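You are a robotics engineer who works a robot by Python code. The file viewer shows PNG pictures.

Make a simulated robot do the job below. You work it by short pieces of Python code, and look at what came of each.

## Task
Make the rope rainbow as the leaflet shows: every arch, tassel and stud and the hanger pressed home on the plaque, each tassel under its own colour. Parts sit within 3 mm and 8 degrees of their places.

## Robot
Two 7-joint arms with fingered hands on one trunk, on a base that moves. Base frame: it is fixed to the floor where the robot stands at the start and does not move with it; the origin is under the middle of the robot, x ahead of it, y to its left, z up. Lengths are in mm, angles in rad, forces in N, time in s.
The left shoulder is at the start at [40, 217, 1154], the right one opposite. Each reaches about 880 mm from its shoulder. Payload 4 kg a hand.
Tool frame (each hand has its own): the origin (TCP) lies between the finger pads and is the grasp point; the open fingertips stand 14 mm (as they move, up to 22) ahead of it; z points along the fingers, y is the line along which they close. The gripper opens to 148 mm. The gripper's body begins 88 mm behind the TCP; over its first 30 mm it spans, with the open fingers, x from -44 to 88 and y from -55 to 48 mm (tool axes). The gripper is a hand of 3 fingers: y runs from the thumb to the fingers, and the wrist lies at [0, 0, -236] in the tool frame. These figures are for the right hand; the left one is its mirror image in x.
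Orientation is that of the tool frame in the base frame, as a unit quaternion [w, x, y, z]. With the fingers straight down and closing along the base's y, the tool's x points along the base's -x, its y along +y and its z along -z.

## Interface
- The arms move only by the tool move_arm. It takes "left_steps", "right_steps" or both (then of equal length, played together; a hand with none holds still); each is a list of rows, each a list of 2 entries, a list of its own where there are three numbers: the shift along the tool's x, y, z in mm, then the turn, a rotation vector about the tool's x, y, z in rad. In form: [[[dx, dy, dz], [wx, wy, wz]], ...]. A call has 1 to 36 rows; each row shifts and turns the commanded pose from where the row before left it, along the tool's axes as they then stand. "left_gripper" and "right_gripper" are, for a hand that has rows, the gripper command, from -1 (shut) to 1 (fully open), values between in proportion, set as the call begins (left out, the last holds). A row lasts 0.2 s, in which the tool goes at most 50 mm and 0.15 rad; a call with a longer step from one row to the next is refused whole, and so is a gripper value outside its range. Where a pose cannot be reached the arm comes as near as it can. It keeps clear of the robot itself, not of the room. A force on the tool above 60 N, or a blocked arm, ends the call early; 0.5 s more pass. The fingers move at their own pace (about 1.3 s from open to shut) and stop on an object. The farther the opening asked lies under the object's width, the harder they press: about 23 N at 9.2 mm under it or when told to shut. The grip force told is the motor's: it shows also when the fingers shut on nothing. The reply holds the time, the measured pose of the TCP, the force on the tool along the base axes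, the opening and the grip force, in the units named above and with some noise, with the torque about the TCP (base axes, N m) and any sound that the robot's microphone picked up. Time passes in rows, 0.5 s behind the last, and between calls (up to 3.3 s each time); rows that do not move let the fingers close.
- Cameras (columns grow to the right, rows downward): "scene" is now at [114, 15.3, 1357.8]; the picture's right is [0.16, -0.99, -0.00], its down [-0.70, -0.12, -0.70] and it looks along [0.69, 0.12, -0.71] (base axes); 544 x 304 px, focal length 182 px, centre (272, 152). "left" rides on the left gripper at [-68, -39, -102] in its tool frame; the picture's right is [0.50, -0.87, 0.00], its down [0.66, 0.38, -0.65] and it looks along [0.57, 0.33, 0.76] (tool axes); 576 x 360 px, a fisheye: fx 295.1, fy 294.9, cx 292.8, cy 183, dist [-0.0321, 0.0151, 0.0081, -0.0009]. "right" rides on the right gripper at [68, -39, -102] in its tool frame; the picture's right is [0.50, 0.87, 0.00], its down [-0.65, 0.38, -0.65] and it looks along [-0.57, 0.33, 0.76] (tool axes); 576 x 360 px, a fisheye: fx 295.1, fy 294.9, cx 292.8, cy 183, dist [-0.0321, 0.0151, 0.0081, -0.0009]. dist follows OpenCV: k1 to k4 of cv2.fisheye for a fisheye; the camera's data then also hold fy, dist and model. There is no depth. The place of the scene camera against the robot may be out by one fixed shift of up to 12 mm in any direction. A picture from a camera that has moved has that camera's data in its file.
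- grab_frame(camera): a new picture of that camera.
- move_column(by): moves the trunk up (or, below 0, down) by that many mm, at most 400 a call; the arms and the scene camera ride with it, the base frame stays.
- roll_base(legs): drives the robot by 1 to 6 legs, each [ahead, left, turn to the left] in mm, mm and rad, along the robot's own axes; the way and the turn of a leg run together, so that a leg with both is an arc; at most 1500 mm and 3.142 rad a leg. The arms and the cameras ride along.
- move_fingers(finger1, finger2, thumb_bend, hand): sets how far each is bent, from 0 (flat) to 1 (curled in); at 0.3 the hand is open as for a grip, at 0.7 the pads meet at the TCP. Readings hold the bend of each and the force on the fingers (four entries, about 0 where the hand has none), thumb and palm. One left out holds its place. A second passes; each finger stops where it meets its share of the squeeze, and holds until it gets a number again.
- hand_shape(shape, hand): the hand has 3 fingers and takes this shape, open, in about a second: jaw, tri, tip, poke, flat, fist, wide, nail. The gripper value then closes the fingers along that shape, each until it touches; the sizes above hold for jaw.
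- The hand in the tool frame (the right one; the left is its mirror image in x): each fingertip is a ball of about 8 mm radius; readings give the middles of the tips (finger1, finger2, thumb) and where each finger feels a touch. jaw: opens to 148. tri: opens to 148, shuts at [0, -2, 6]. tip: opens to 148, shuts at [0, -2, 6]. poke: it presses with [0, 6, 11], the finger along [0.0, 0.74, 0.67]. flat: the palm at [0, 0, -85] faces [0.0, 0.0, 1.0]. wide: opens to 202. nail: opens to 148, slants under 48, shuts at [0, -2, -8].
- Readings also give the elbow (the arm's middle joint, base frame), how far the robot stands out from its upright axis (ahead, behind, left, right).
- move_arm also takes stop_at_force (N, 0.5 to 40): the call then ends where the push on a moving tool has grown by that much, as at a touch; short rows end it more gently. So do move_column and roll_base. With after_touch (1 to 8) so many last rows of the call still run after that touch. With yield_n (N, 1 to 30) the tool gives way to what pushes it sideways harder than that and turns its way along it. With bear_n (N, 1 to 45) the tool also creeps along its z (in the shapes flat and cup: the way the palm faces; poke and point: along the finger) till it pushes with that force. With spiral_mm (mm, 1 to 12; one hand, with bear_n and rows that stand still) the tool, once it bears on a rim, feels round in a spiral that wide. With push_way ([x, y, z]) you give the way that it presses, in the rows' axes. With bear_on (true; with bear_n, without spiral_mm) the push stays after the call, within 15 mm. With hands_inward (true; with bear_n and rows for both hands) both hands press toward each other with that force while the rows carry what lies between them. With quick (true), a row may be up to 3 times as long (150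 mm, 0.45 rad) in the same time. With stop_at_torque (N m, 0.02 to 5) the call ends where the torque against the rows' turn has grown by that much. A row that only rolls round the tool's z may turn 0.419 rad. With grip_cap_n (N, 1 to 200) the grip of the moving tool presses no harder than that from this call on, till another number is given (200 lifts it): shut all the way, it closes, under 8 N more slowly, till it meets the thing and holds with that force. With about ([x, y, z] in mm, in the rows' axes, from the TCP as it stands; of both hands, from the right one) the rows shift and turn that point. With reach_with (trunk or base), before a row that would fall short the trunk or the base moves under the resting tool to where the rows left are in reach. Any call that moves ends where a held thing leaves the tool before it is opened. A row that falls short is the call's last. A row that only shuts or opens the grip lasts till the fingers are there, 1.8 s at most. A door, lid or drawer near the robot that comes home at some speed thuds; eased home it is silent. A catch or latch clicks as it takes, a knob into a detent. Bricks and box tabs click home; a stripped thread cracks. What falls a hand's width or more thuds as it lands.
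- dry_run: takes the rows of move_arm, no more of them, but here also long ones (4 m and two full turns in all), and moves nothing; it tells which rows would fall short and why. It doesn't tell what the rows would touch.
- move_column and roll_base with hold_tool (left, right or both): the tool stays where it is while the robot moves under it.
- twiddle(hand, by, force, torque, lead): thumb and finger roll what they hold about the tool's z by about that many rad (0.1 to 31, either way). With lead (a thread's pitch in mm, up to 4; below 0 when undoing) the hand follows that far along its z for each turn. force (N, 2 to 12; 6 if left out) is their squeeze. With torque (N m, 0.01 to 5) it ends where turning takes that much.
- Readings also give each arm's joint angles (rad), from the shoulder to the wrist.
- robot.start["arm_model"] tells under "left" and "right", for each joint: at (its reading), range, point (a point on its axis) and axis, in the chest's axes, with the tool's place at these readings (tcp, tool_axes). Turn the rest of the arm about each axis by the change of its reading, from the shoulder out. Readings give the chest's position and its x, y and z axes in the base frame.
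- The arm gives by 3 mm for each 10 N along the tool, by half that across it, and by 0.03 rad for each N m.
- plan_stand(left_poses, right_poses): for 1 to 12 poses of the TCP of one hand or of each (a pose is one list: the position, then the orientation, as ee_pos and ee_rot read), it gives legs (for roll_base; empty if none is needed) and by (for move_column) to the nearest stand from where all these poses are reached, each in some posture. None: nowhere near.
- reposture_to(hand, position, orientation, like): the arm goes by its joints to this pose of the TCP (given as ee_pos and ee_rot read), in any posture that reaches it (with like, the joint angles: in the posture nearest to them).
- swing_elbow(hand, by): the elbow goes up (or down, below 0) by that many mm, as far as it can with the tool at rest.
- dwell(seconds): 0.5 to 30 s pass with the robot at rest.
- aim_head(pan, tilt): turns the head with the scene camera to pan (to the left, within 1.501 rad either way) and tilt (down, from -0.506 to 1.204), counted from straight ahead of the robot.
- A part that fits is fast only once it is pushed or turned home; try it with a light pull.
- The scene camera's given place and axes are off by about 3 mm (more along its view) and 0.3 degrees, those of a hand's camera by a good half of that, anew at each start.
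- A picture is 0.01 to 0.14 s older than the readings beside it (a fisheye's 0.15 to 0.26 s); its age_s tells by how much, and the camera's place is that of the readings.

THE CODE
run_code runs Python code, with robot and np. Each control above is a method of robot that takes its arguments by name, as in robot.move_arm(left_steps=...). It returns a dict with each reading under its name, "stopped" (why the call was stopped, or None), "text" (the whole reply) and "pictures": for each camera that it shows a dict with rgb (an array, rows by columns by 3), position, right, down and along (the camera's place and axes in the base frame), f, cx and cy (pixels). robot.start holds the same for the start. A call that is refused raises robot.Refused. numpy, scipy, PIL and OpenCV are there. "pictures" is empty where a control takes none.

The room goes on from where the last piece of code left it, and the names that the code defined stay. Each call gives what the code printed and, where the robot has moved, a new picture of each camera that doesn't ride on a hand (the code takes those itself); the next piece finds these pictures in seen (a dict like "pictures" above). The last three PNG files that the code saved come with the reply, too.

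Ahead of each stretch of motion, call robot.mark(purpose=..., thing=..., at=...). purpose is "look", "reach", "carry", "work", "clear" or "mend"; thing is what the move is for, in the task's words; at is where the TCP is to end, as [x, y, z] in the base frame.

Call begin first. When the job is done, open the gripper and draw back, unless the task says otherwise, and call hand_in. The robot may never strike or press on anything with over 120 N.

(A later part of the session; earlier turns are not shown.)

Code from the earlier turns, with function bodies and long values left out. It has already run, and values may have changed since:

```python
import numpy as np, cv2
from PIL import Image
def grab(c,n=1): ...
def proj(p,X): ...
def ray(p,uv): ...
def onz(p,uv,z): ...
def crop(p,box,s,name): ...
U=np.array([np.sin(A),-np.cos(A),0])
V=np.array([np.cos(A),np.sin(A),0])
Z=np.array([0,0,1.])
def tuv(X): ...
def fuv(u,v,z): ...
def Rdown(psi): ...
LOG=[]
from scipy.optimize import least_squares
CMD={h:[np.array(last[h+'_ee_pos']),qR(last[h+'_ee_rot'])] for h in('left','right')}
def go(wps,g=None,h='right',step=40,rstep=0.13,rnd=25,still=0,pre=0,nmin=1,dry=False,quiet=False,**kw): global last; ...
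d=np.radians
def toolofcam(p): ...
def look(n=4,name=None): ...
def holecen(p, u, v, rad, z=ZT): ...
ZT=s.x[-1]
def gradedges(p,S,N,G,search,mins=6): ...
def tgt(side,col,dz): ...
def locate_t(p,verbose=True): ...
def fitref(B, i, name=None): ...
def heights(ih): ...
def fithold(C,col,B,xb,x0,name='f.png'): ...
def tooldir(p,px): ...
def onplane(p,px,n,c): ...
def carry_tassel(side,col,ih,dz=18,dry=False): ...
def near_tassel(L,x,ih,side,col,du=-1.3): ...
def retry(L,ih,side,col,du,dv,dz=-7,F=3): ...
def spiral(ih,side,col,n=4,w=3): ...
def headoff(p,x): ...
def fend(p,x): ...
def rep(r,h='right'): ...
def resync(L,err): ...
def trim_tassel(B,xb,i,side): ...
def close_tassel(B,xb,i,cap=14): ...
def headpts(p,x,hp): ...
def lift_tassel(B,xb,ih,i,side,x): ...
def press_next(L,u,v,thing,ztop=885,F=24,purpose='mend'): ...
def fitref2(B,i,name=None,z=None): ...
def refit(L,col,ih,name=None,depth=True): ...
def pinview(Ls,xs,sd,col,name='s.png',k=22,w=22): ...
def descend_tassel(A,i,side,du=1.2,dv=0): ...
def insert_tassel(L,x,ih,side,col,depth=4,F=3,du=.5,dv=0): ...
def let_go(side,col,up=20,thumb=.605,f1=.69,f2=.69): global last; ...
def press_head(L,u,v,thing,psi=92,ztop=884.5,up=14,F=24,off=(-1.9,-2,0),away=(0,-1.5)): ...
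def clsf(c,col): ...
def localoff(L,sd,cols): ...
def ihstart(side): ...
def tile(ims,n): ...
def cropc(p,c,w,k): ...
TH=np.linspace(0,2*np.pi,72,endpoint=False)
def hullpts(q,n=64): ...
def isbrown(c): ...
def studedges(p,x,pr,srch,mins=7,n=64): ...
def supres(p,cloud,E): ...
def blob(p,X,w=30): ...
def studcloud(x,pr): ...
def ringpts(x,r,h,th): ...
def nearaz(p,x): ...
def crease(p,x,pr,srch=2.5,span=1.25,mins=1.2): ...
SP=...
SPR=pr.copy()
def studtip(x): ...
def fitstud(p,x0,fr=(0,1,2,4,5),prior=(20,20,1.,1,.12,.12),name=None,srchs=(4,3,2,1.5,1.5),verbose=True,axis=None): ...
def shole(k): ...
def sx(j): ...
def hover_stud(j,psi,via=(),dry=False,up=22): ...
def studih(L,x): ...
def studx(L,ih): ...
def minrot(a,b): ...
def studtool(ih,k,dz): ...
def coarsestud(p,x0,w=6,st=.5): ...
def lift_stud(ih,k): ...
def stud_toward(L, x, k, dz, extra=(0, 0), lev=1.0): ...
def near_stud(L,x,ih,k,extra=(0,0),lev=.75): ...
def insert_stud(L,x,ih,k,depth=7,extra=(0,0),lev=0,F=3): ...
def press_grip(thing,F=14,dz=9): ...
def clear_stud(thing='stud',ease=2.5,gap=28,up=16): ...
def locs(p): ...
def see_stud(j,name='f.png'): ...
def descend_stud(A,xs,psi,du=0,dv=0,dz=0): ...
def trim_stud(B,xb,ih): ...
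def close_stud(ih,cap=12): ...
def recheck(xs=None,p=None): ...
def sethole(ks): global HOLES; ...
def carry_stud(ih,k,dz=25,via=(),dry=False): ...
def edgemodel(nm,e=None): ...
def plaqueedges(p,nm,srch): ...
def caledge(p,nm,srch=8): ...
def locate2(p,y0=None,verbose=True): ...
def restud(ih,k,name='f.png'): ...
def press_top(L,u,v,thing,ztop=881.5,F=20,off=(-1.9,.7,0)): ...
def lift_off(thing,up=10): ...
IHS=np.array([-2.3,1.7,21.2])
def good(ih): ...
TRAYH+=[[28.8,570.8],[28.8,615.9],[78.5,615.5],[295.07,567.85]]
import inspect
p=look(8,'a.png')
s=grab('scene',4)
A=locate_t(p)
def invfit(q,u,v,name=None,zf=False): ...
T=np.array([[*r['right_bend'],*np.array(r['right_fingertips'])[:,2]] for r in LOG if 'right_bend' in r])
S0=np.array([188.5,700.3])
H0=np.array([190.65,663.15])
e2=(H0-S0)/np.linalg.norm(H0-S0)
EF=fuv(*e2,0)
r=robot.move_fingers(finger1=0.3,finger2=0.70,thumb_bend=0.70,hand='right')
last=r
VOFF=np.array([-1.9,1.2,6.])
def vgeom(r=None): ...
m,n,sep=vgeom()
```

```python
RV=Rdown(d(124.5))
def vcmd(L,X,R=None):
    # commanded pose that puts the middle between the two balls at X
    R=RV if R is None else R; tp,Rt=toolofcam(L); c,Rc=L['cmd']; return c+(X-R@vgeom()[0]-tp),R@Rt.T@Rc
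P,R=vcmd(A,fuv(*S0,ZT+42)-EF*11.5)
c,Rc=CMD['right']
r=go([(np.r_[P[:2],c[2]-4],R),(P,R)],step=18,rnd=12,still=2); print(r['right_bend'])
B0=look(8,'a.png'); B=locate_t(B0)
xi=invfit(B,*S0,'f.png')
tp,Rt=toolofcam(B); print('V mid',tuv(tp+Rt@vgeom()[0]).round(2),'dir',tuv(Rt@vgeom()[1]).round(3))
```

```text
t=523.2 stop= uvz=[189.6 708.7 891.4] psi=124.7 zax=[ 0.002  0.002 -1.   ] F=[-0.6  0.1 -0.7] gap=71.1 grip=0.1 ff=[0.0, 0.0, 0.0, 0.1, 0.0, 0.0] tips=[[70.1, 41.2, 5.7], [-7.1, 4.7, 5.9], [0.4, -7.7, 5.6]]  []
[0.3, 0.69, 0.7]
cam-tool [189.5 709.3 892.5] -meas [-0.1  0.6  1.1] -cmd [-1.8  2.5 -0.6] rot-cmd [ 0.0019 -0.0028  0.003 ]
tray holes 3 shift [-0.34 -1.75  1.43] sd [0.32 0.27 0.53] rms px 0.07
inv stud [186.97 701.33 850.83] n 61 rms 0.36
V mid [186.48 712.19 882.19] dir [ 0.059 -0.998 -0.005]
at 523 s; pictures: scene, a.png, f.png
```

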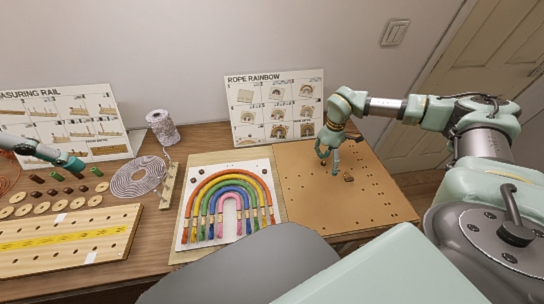

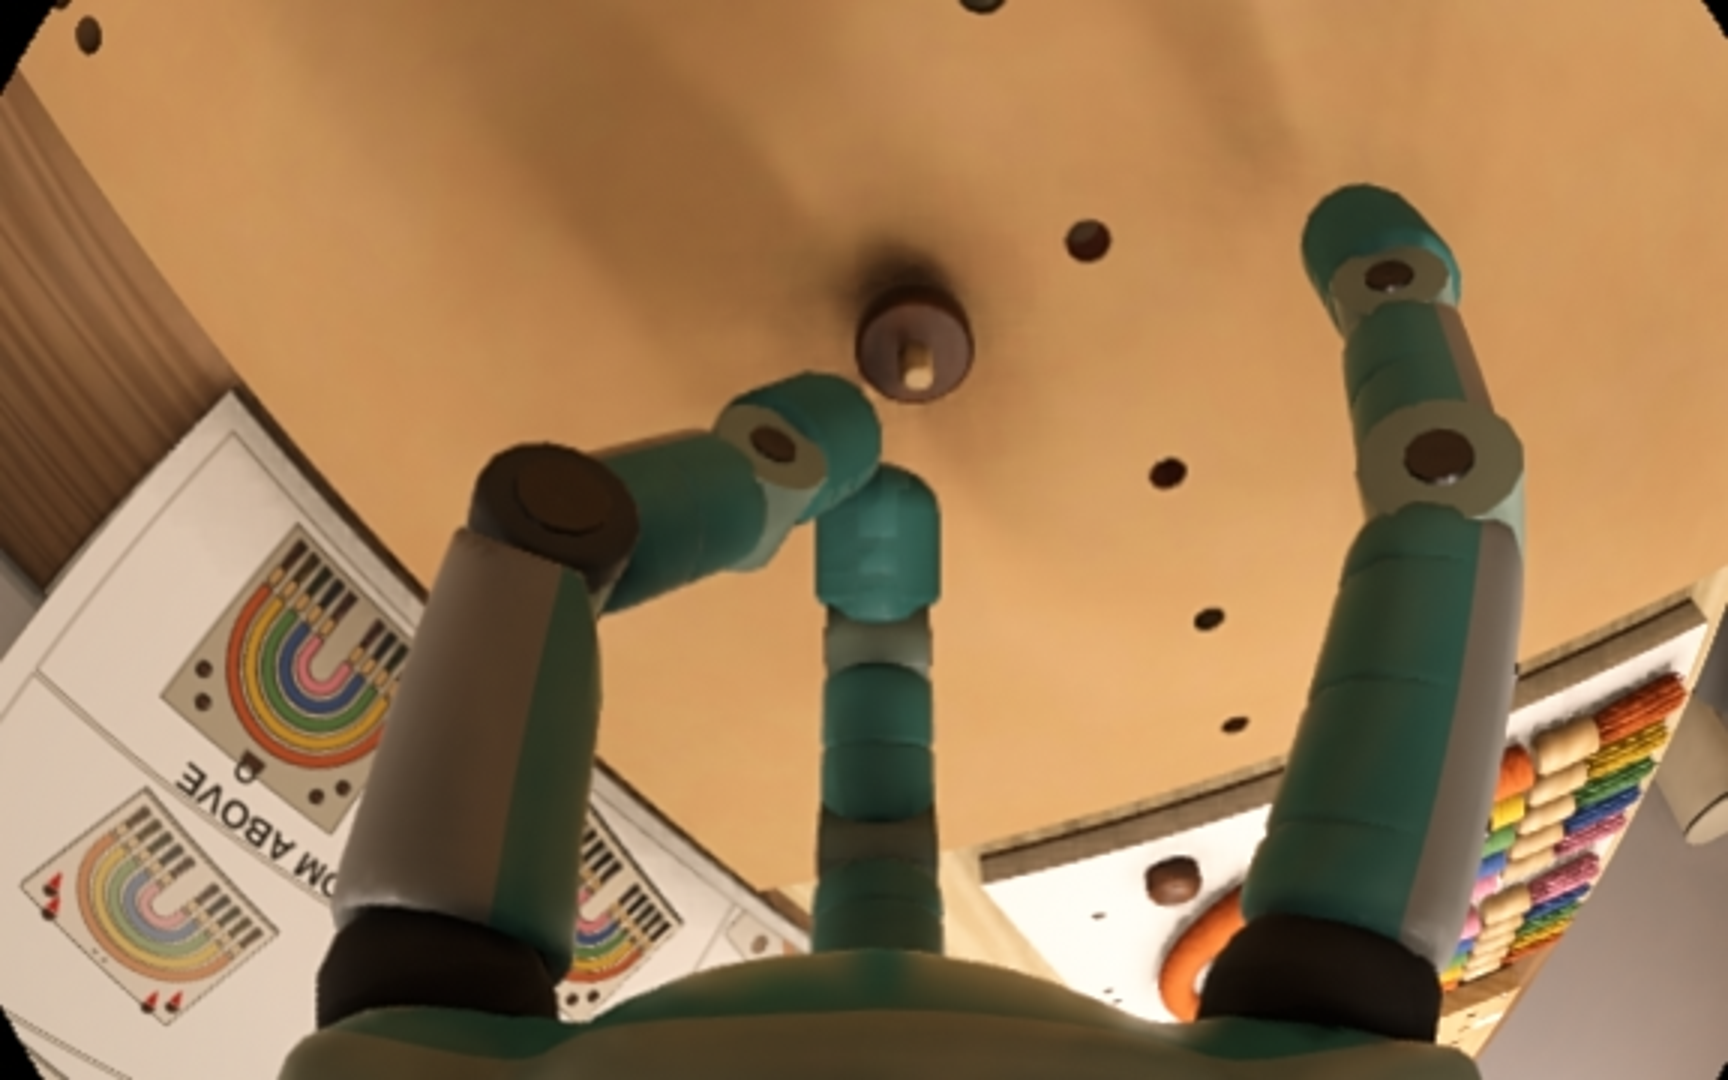

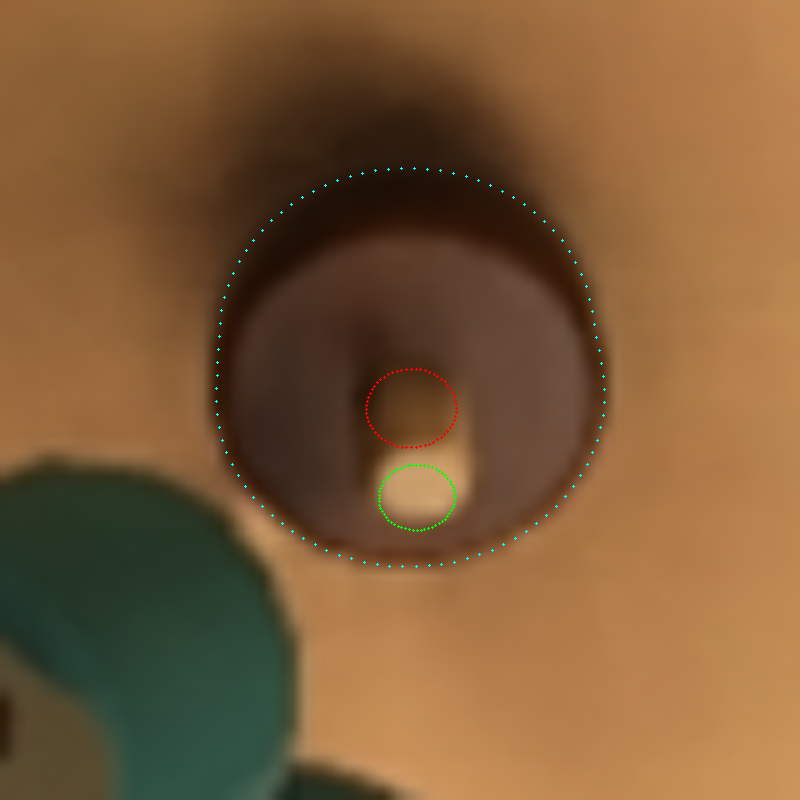

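```python
S0=np.array([187.15,701.4]); e2=(H0-S0)/np.linalg.norm(H0-S0); EF=fuv(*e2,0); EL=np.cross(Z,EF)
P,R=vcmd(B,fuv(*S0,ZT+22)-EF*11.5)
r=go([(P+Z*7,R),(P,R)],step=6,rnd=3,still=2,stop_at_force=3)
C0=look(8,'a.png'); C=locate_t(C0)
xi=invfit(C,*S0,'f.png')
tp,Rt=toolofcam(C); vm=tp+Rt@vgeom()[0]; print('V mid',tuv(vm).round(2),'rel',((vm-fuv(*S0,ZT))@np.c_[EF,EL,Z]).round(2),last.get('right_touch'))
```

```text
t=524.8 stop= uvz=[189.8 709.6 870. ] psi=124.6 zax=[ 0.001 -0.004 -1.   ] F=[ 1.   0.1 -0.7] gap=71.5 grip=0.0 ff=[0.0, 0.0, 0.0, 0.0, 0.0, 0.0] tips=[[70.1, 41.2, 5.7], [-7.1, 4.7, 5.9], [0.4, -7.7, 5.6]]  []
cam-tool [189.2 709.2 870.2] -meas [-0.6 -0.4  0.2] -cmd [-1.8  1.6 -1.3] rot-cmd [-0.0022 -0.0019  0.0038]
tray holes 4 shift [-0.78 -0.94  1.36] sd [0.36 0.28 0.53] rms px 0.69
inv stud [186.73 701.   850.83] n 49 rms 0.33
V mid [185.73 713.09 859.87] rel [-11.77  -0.35  21.24] None
at 525 s; pictures: scene, a.png, f.png
```

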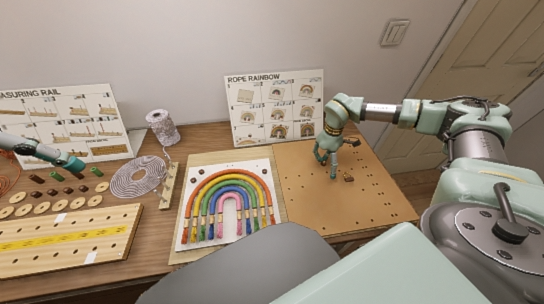

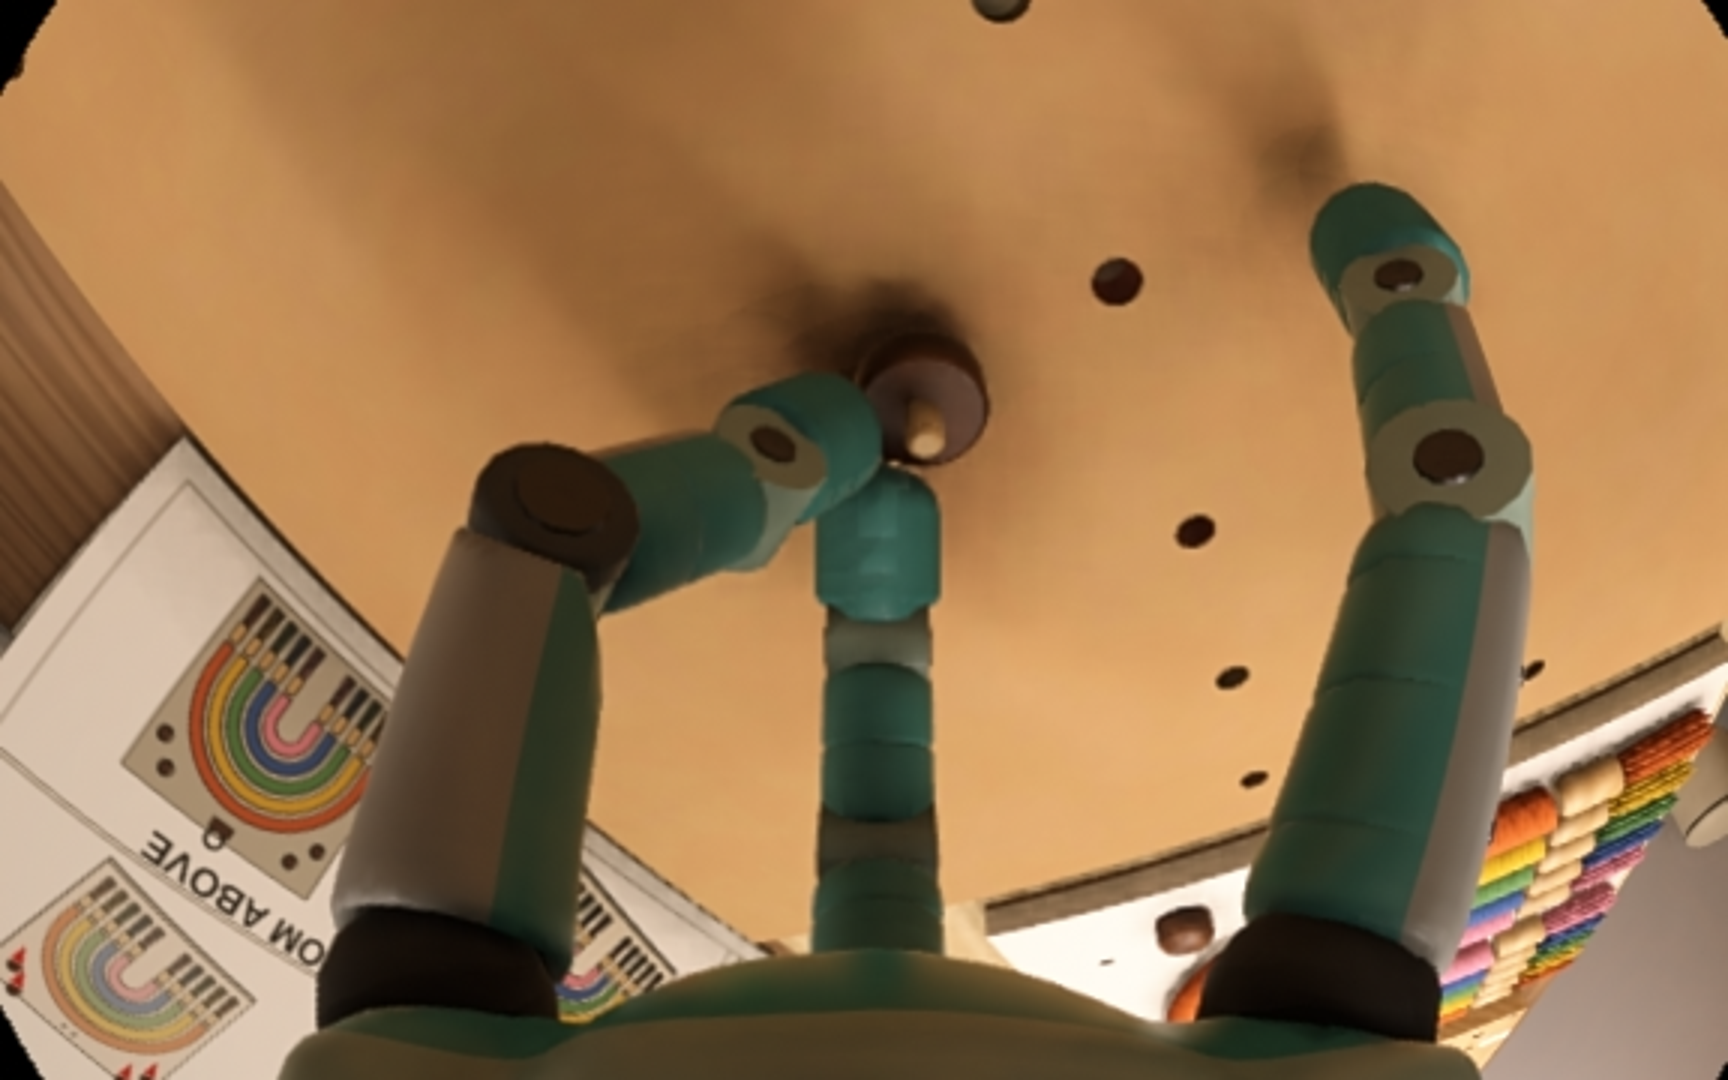

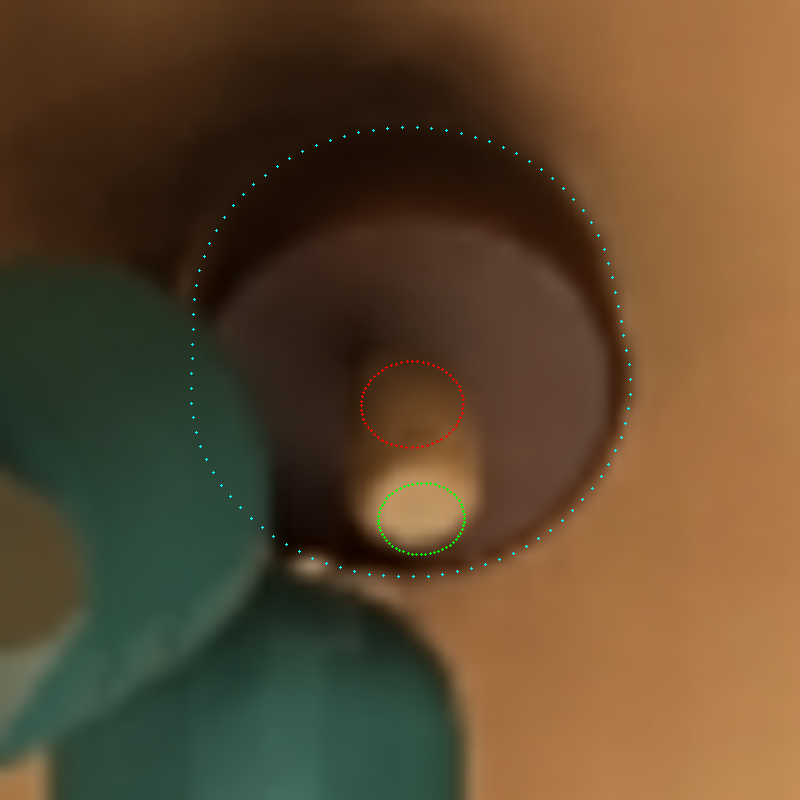

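```python
def rollpt(th,pt=(-8.0,22.0)):
    # place (ahead, up) of a point of the stud (from the middle of its top face) after it has rolled by th
    piv=[(8.9,0.),(10.85,3.2),(10.85,12.2)]; lim=[0,np.arctan2(3.2,1.95),np.pi/2]; ah=[8.9,8.9+3.75,8.9+3.75+9]
    k=max(i for i in range(3) if th>=lim[i]); x,z=np.array(pt)-piv[k]
    return np.array([ah[k]+x*np.cos(th)+z*np.sin(th),-x*np.sin(th)+z*np.cos(th)])
O0=fuv(186.8,701.1,ZT)
def vgo(L,pts,F=3,step=3.2,still=1,**kw):
    W=[vcmd(L,O0+EF*q[0]+Z*q[1]+EL*(q[2] if len(q)>2 else 0)) for q in pts]
    r=go(W,step=step,rnd=2,still=still,stop_at_force=F,**kw)
    if r['stopped']: CMD['right'][1]=W[-1][1]
    return r
def vlook(name='a.png'):
    L=locate_t(look(8)); tp,Rt=toolofcam(L); vm=tp+Rt@vgeom()[0]; print('V rel',((vm-O0)@np.c_[EF,EL,Z]).round(2),last.get('right_touch'))
    im,f=cropc(L,proj(L,(vm+EF*8-Z*8)[None])[0],70,7); Image.fromarray((255*(im/255.)**.7).astype(np.uint8)).save(name); return L
pts=[rollpt(d(t))+[0,.6] for t in (0,10,20,30,42)]; print(np.round(pts,1))
r=vgo(C,pts); D=vlook()
```

```text
[[-8.  22.6]
 [-3.9 25.2]
 [ 0.5 27.1]
 [ 5.3 28.1]
 [11.1 28.3]]
t=527.0 stop= uvz=[191.3 686.  877.6] psi=124.6 zax=[ 0.001 -0.004 -1.   ] F=[-0.6  0.1  0.2] gap=71.3 grip=0.1 ff=[0.0, 0.1, 0.0, 0.1, 0.1, 0.1] tips=[[70.1, 41.2, 5.7], [-7.1, 4.7, 5.9], [0.4, -7.7, 5.6]]  []
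cam-tool [191.7 687.6 877.6] -meas [ 0.4  1.6 -0. ] -cmd [-1.4  3.1 -1. ] rot-cmd [-0.0033  0.0004  0.0057]
tray holes 4 shift [ 0.1  -1.46  0.51] sd [0.27 0.23 0.5 ] rms px 0.06
V rel [10.56  1.22 27.73] None
at 527 s; pictures: scene, a.png
```

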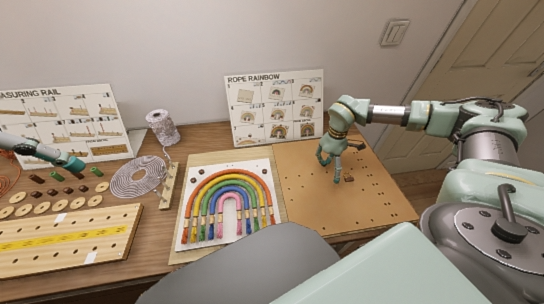

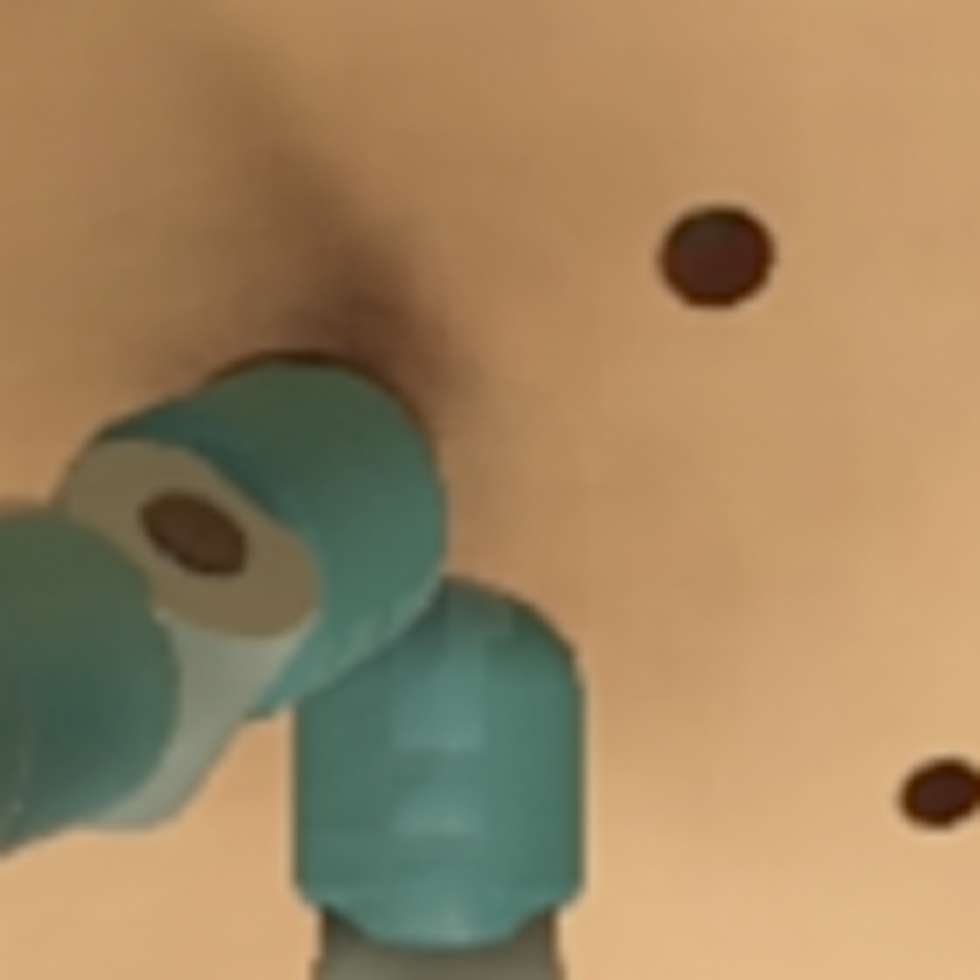

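```python
SPI=SPR*[1,1,1,1,1,0]+[0,0,0,0,0,12.2]
tp,Rt=toolofcam(D); vm=tp+Rt@vgeom()[0]
im,f=cropc(D,proj(D,(vm+EF*0-Z*12)[None])[0],45,11); im=(255*(im/255.)**.6).astype(np.uint8)
for sh,col in ((0,(0,255,255)),(4,(255,255,0)),(8,(255,0,0))):
    o=tuv(O0+EF*sh)
    for e in hullpts(proj(D,studcloud([o[0],o[1],ZT+12.2,0,np.pi,0],SPI)),96)[0]: cv2.circle(im,f(e),1,col,-1)
t=np.array(last['right_fingertips'])+VOFF
for k in (1,2):
    cen=tp+Rt@t[k]; dv=cen-D['position']; dv/=np.linalg.norm(dv); a=np.cross(dv,Z); a/=np.linalg.norm(a); b=np.cross(dv,a)
    for e in proj(D,cen+8*(np.cos(TH)[:,None]*a+np.sin(TH)[:,None]*b)): cv2.circle(im,f(e),1,(0,255,0),-1)
Image.fromarray(im).save('f.png')
s=grab('scene',8); c=proj(s,O0[None])[0]; crop(s,(int(c[0]-30),int(c[1]-30),int(c[0]+30),int(c[1]+25)),16,'s.png')
l=grab('left',4); crop(l,(0,0,576,360),2,'l.png')
```

```text
at 527 s; pictures: f.png, s.png, l.png
```

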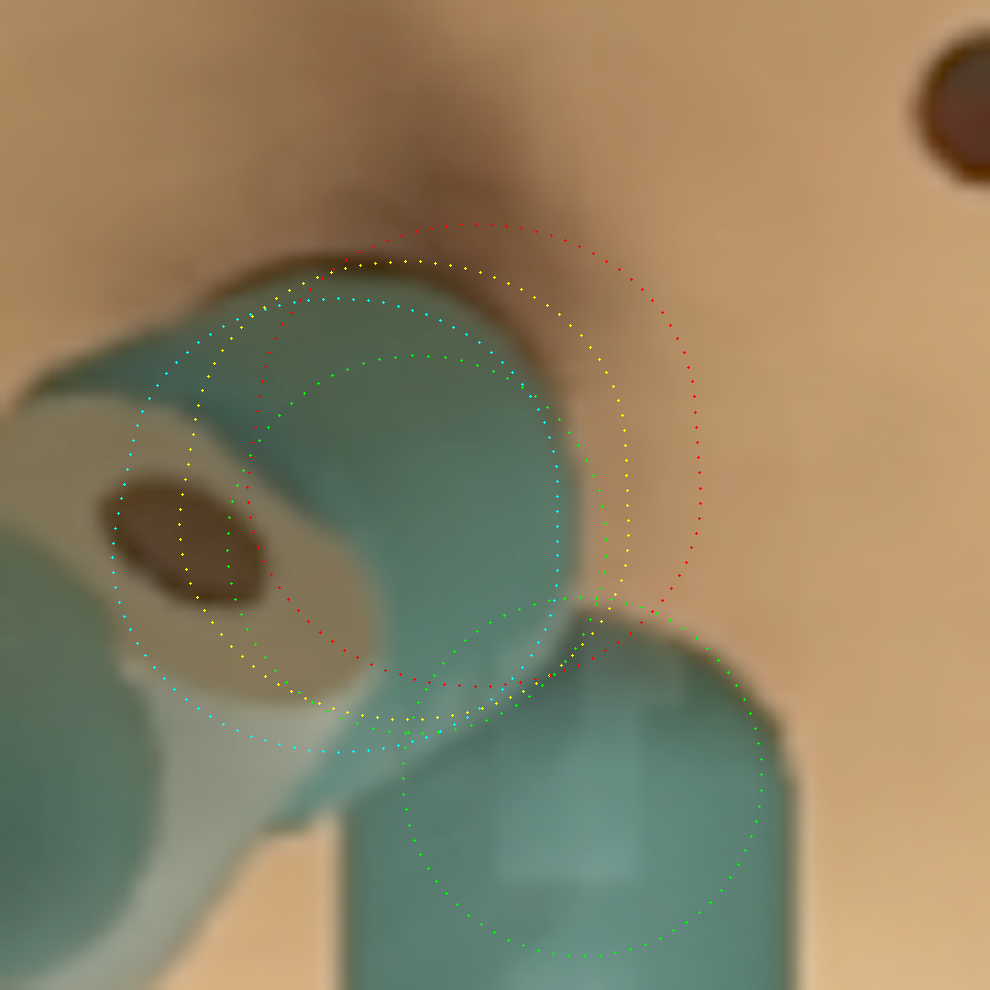

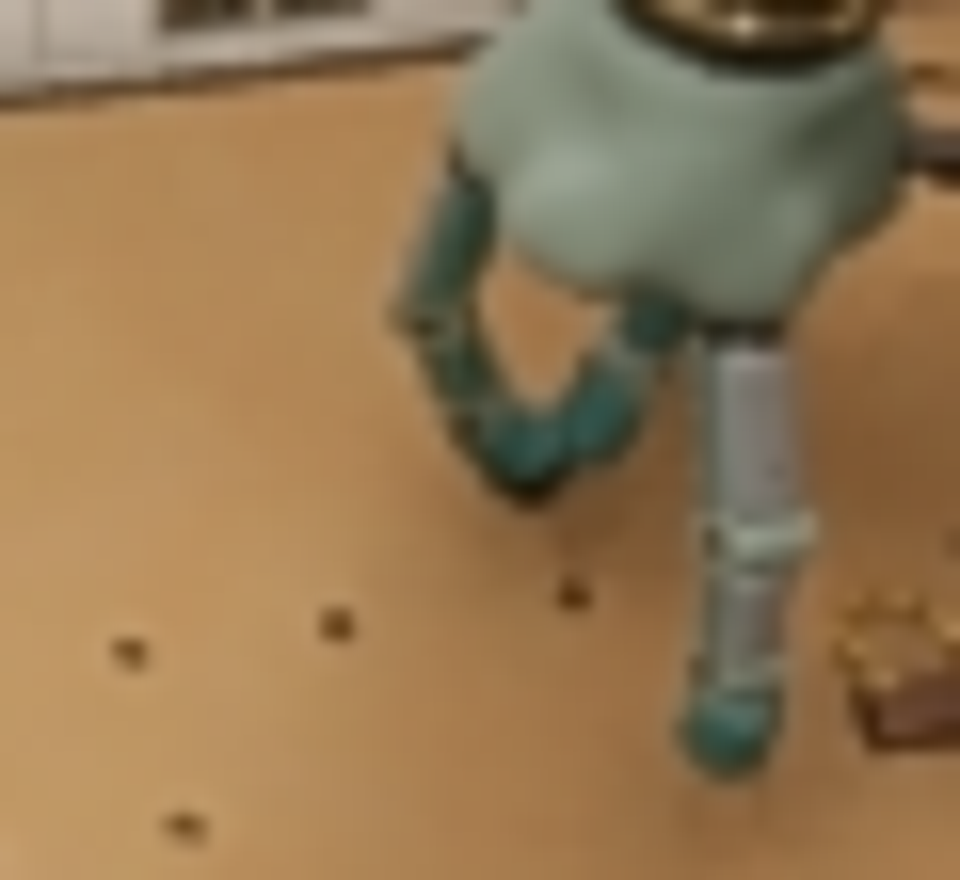

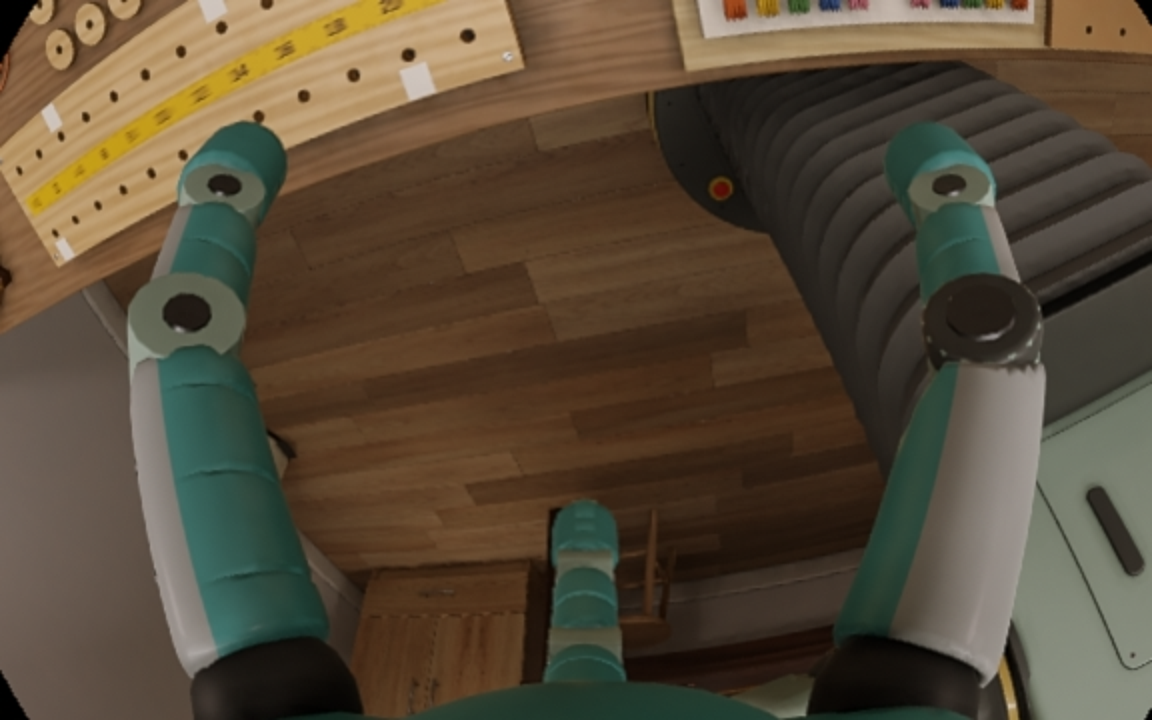

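```python
robot.mark(purpose='mend',thing='stud',at=(O0+EF*(-5)+Z*30).tolist())
r=vgo(D,[(9,32.5,1),(-8,32.5,1.2),(-10.5,27,1.2),(-10.5,21.8,1.2)],step=5,still=2)
E0=vlook()
xi=invfit(E0,*tuv(O0+EF*2+EL*1.5)[:2],'f.png'); print(((fuv(*xi)-O0)@np.c_[EF,EL,Z]).round(2))
```

```text
t=529.2 stop= uvz=[190.7 707.2 871.7] psi=124.7 zax=[-0.001  0.004 -1.   ] F=[ 0.1  0.4 -1. ] gap=71.3 grip=0.0 ff=[0.0, 0.0, 0.0, 0.0, 0.1, 0.0] tips=[[70.1, 41.2, 5.7], [-7.1, 4.7, 5.9], [0.4, -7.7, 5.6]]  []
cam-tool [189.8 708.  871.6] -meas [-1.   0.8 -0.1] -cmd [-1.3  2.6 -1. ] rot-cmd [0.0008 0.0016 0.0082]
tray holes 3 shift [ 0.25 -2.09  0.91] sd [0.29 0.22 0.49] rms px 0.07
V rel [-9.45  1.4  22.14] None
inv stud [188.34 699.18 850.83] n 49 rms 0.35
[ 2.05  1.36 12.2 ]
at 529 s; pictures: scene, a.png, f.png
```

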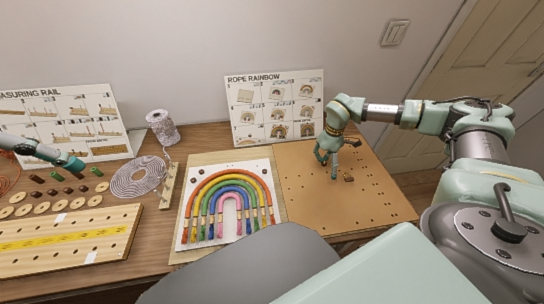

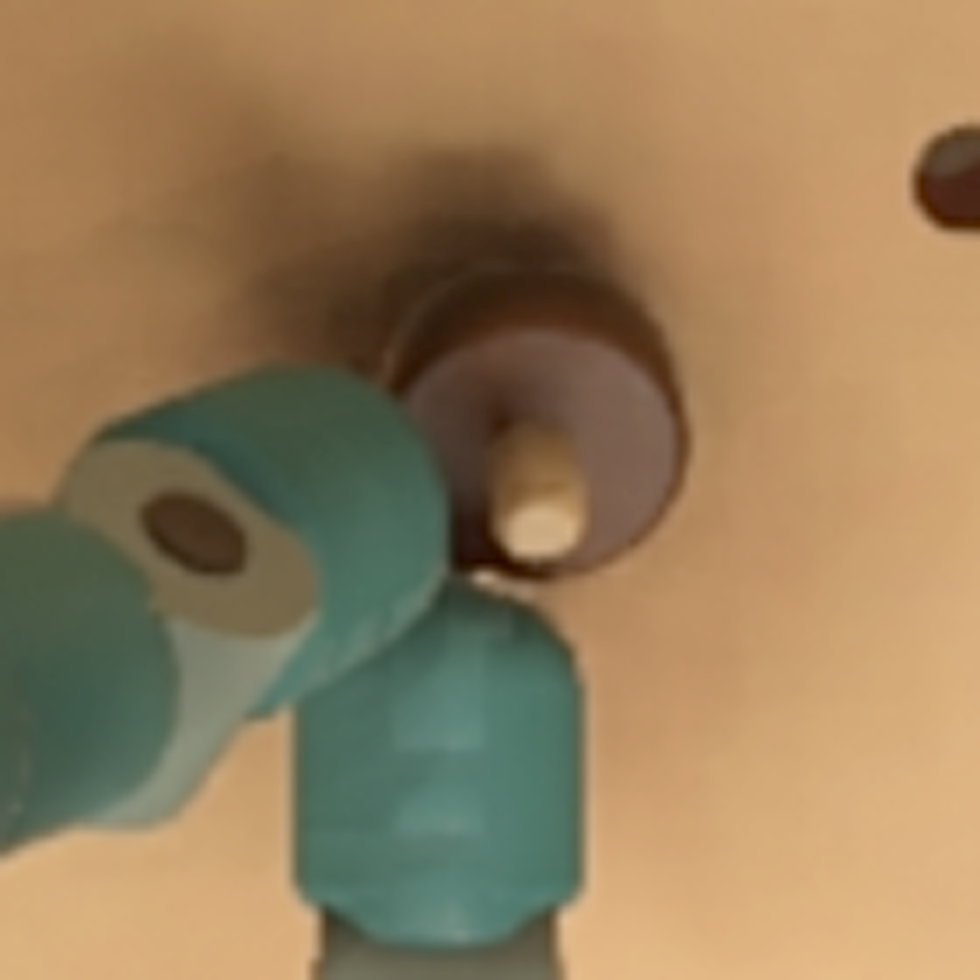

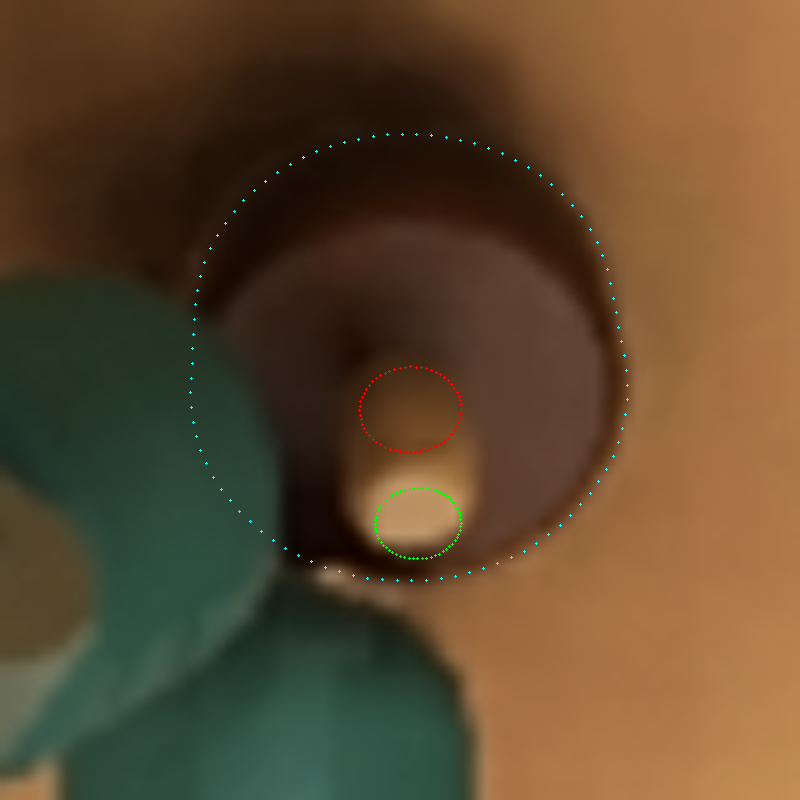

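```python
O0=fuv(188.4,699.3,ZT); e2=(H0-tuv(O0)[:2]); print(np.linalg.norm(e2)); e2/=np.linalg.norm(e2); EF=fuv(*e2,0); EL=np.cross(Z,EF)
robot.mark(purpose='mend',thing='stud',at=(O0+EF*10+Z*30).tolist())
r=vgo(E0,[(-9.5,20.9,-.3),(-7,21,-.5),(-2,22,-.7),(3,23.3,-.8)],step=3,still=2)
E1=vlook()
```

```text
36.219953064574646
t=531.0 stop= uvz=[191.  692.6 870.9] psi=124.7 zax=[ 0.001  0.004 -1.   ] F=[ 0.2 -0.7  1.1] gap=71.4 grip=0.1 ff=[0.1, 0.0, 0.0, 0.1, 0.0, 0.0] tips=[[70.1, 41.2, 5.7], [-7.0, 3.9, 6.5], [0.4, -7.7, 5.6]]  []
cam-tool [190.8 692.4 873. ] -meas [-0.2 -0.2  2.1] -cmd [-0.7  1.3 -0.7] rot-cmd [0.0035 0.0026 0.0083]
tray holes 3 shift [-0.01 -0.04  0.61] sd [0.27 0.21 0.47] rms px 0.03
V rel [ 2.11 -0.11 23.  ] None
at 531 s; pictures: scene, a.png
```

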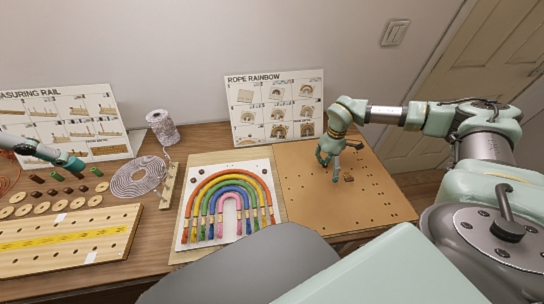

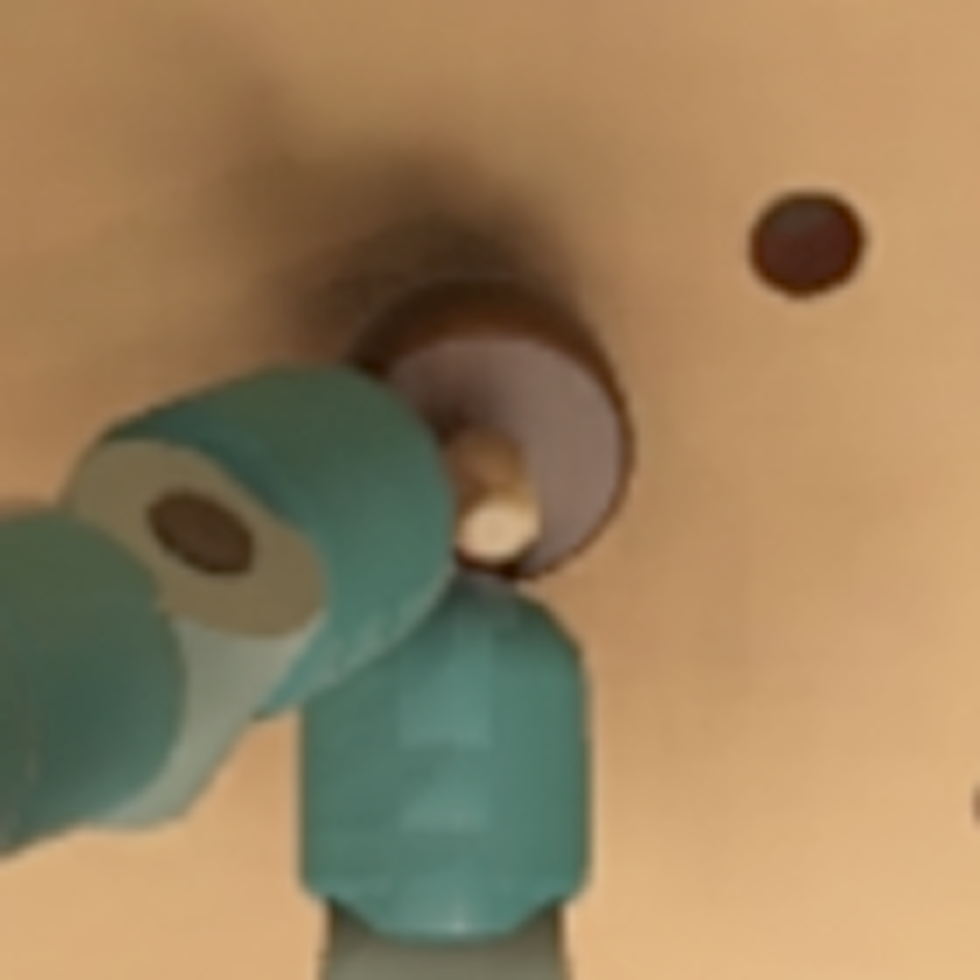

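```python
tp,Rt=toolofcam(E1)
def intool(L,px,xoff):
    tp,Rt=toolofcam(L); o=Rt.T@(L['position']-tp); dd=Rt.T@ray(L,np.array(px)/3-.33)[0]; t=(xoff-o[0])/dd[0]; return o+t*dd
for nm,px in (('distal',(772,443)),('middle',(557,500)),('dist top',(745,392)),('mid top',(540,445)),('mid out',(472,490))):
    print(nm,[ (intool(C,px,xo-1.9)-VOFF).round(1) for xo in (7,9,11)])
xi=invfit(E1,*tuv(O0+EF*10)[:2],'f.png'); print(((fuv(*xi)-O0)@np.c_[EF,EL,Z]).round(2))
s=grab('scene',8); c=proj(s,O0[None])[0]; crop(s,(int(c[0]-60),int(c[1]-80),int(c[0]+70),int(c[1]+30)),9,'s.png')
print(last['right_joint angles'],[j['range'] for j in robot.start['arm_model']['right']['joints']] if 'joints' in robot.start['arm_model']['right'] else robot.start['arm_model']['right'])
```

```text
distal [array([  7. , -20.1, -11.6]), array([  9. , -20.8, -14.6]), array([ 11. , -21.4, -17.7])]
middle [array([  7. , -42.6, -38.2]), array([  9. , -42.5, -40.4]), array([ 11. , -42.5, -42.6])]
dist top [array([  7. , -25.3,  -2.6]), array([  9. , -25.8,  -5.9]), array([ 11. , -26.3,  -9.3])]
mid top [array([  7., -47., -31.]), array([  9. , -46.8, -33.4]), array([ 11. , -46.5, -35.9])]
mid out [array([  7. , -51.2, -41.9]), array([  9. , -50.9, -44. ]), array([ 11. , -50.5, -46.1])]
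inv stud [189.65 690.25 850.83] n 40 rms 0.39
[ 9.11  0.69 12.2 ]
[1.18, 1.251, -1.499, 1.862, -2.248, 1.569, 1.428] {'at': [1.78914, 0.59655, -1.3528, 1.93313, -2.11063, 2.29057, 2.12895], 'range': [[-1.15192, 2.96706], [-0.40143, 2.56563], [-2.56563, 2.56563], [0.03491, 2.51327], [-2.86234, 2.86234], [-2.86234, 2.86234], [-3.00197, 3.00197]], 'point': [[35.1, -147.0, 0.9], [35.1, -217.1, 0.9], [123.5, -278.7, 20.9], [344.5, -398.1, 77.5], [387.4, -320.4, 108.0], [419.4, -140.2, 154.5], [419.8, -140.1, 99.5]], 'axis': [[0.0, -1.0, -0.0005], [0.2208, 0.0005, -0.9753], [0.8068, -0.5619, 0.1824], [-0.3341, -0.1794, 0.9253], [0.1696, 0.9543, 0.2462], [-0.4552, 0.7348, -0.5029], [0.0073, 0.0008, -1.0]], 'slides': [False, False, False, False, False, False, False], 'tcp': [421.2, -140.0, -81.1], 'tool_axes': [[-1.0, -0.0004, -0.0073], [-0.0004, 1.0, 0.0008], [0.0073, 0.0008, -1.0]]}
at 531 s; pictures: f.png, s.png
```

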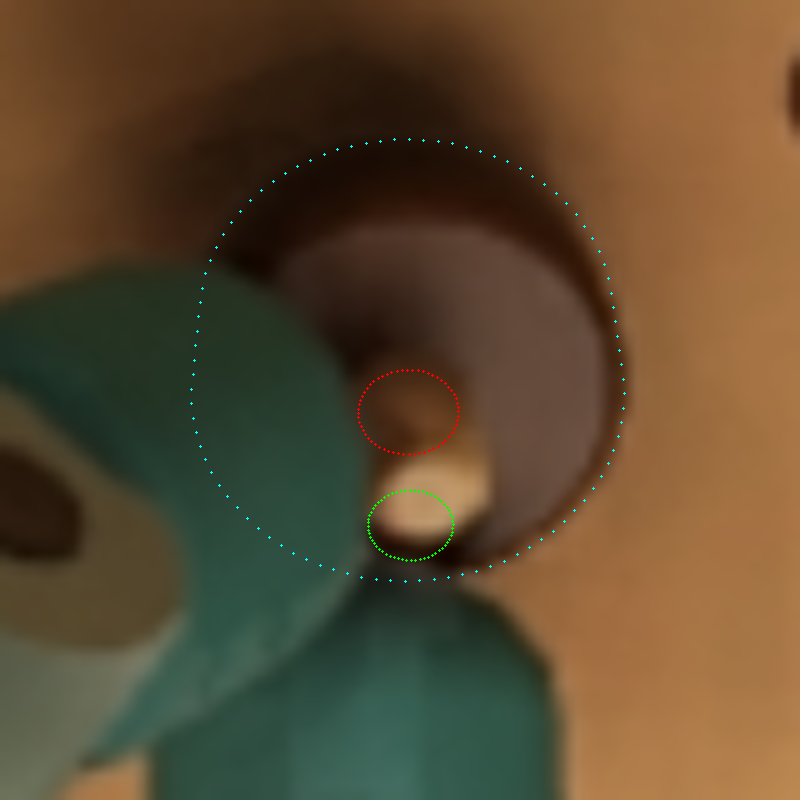

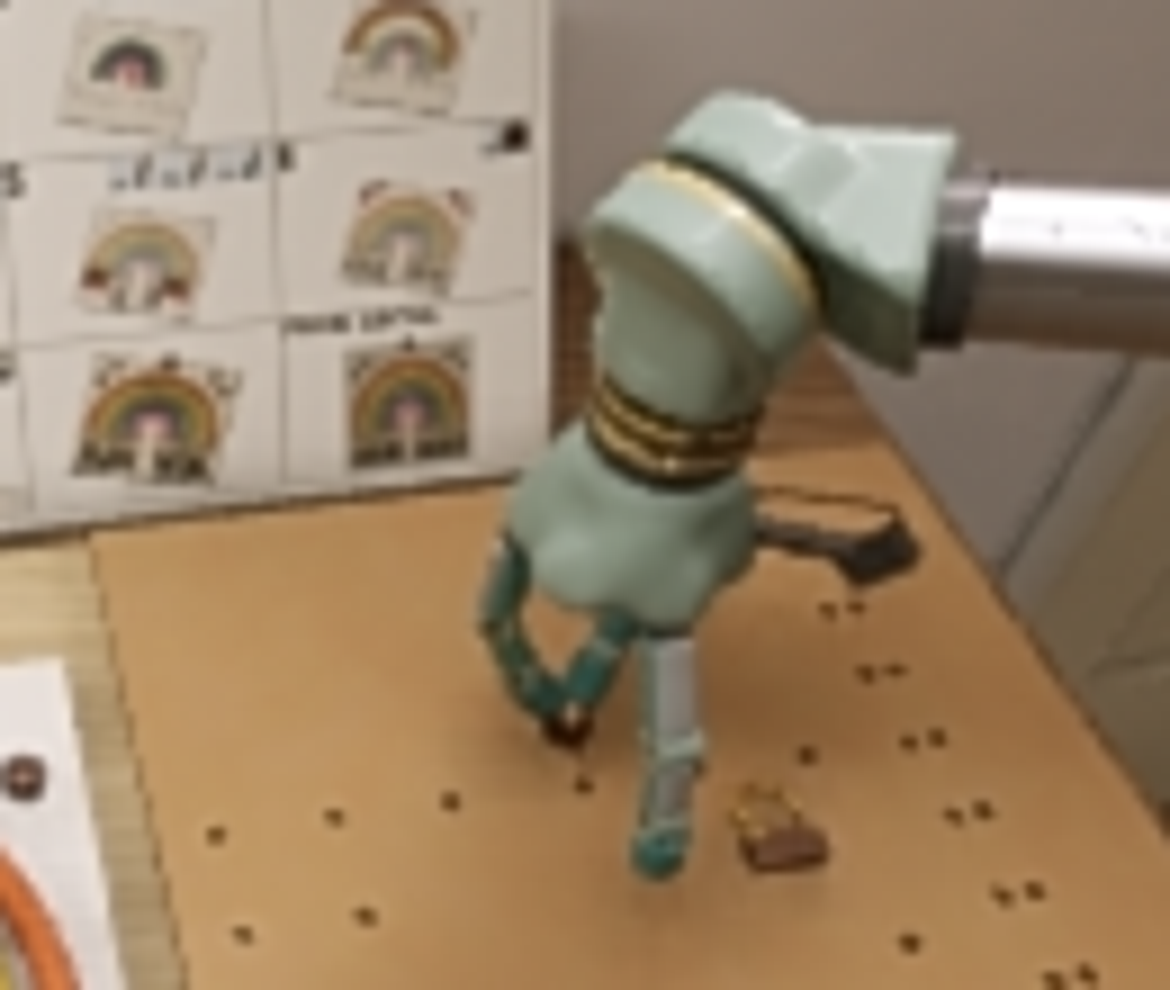

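```python
E2=locate_t(look(16))
ims=[]
for L,o in ((E0,O0),(E2,O0+EF*9.1+EL*.7)):
    im,f=cropc(L,proj(L,(o+Z*12)[None])[0],30,15); im=(255*(im/255.)**.6).astype(np.uint8)
    ring=np.cos(TH)[:,None]*U+np.sin(TH)[:,None]*V
    oo=o+fuv(.45,.45,0)
    for e in proj(L,oo+Z*12.2+10*ring): cv2.circle(im,f(e),1,(0,255,255),-1)
    for e in proj(L,oo+Z*22.2+2.2*ring): cv2.circle(im,f(e),1,(0,0,255),-1)
    ims.append(im)
Image.fromarray(np.hstack(ims)).save('f.png')
```

```text
cam-tool [190.8 692.4 873. ] -meas [-0.2 -0.2  2.1] -cmd [-0.7  1.3 -0.7] rot-cmd [0.0035 0.0026 0.0083]
tray holes 3 shift [-0.01 -0.04  0.61] sd [0.27 0.21 0.47] rms px 0.03
at 531 s; pictures: f.png
```

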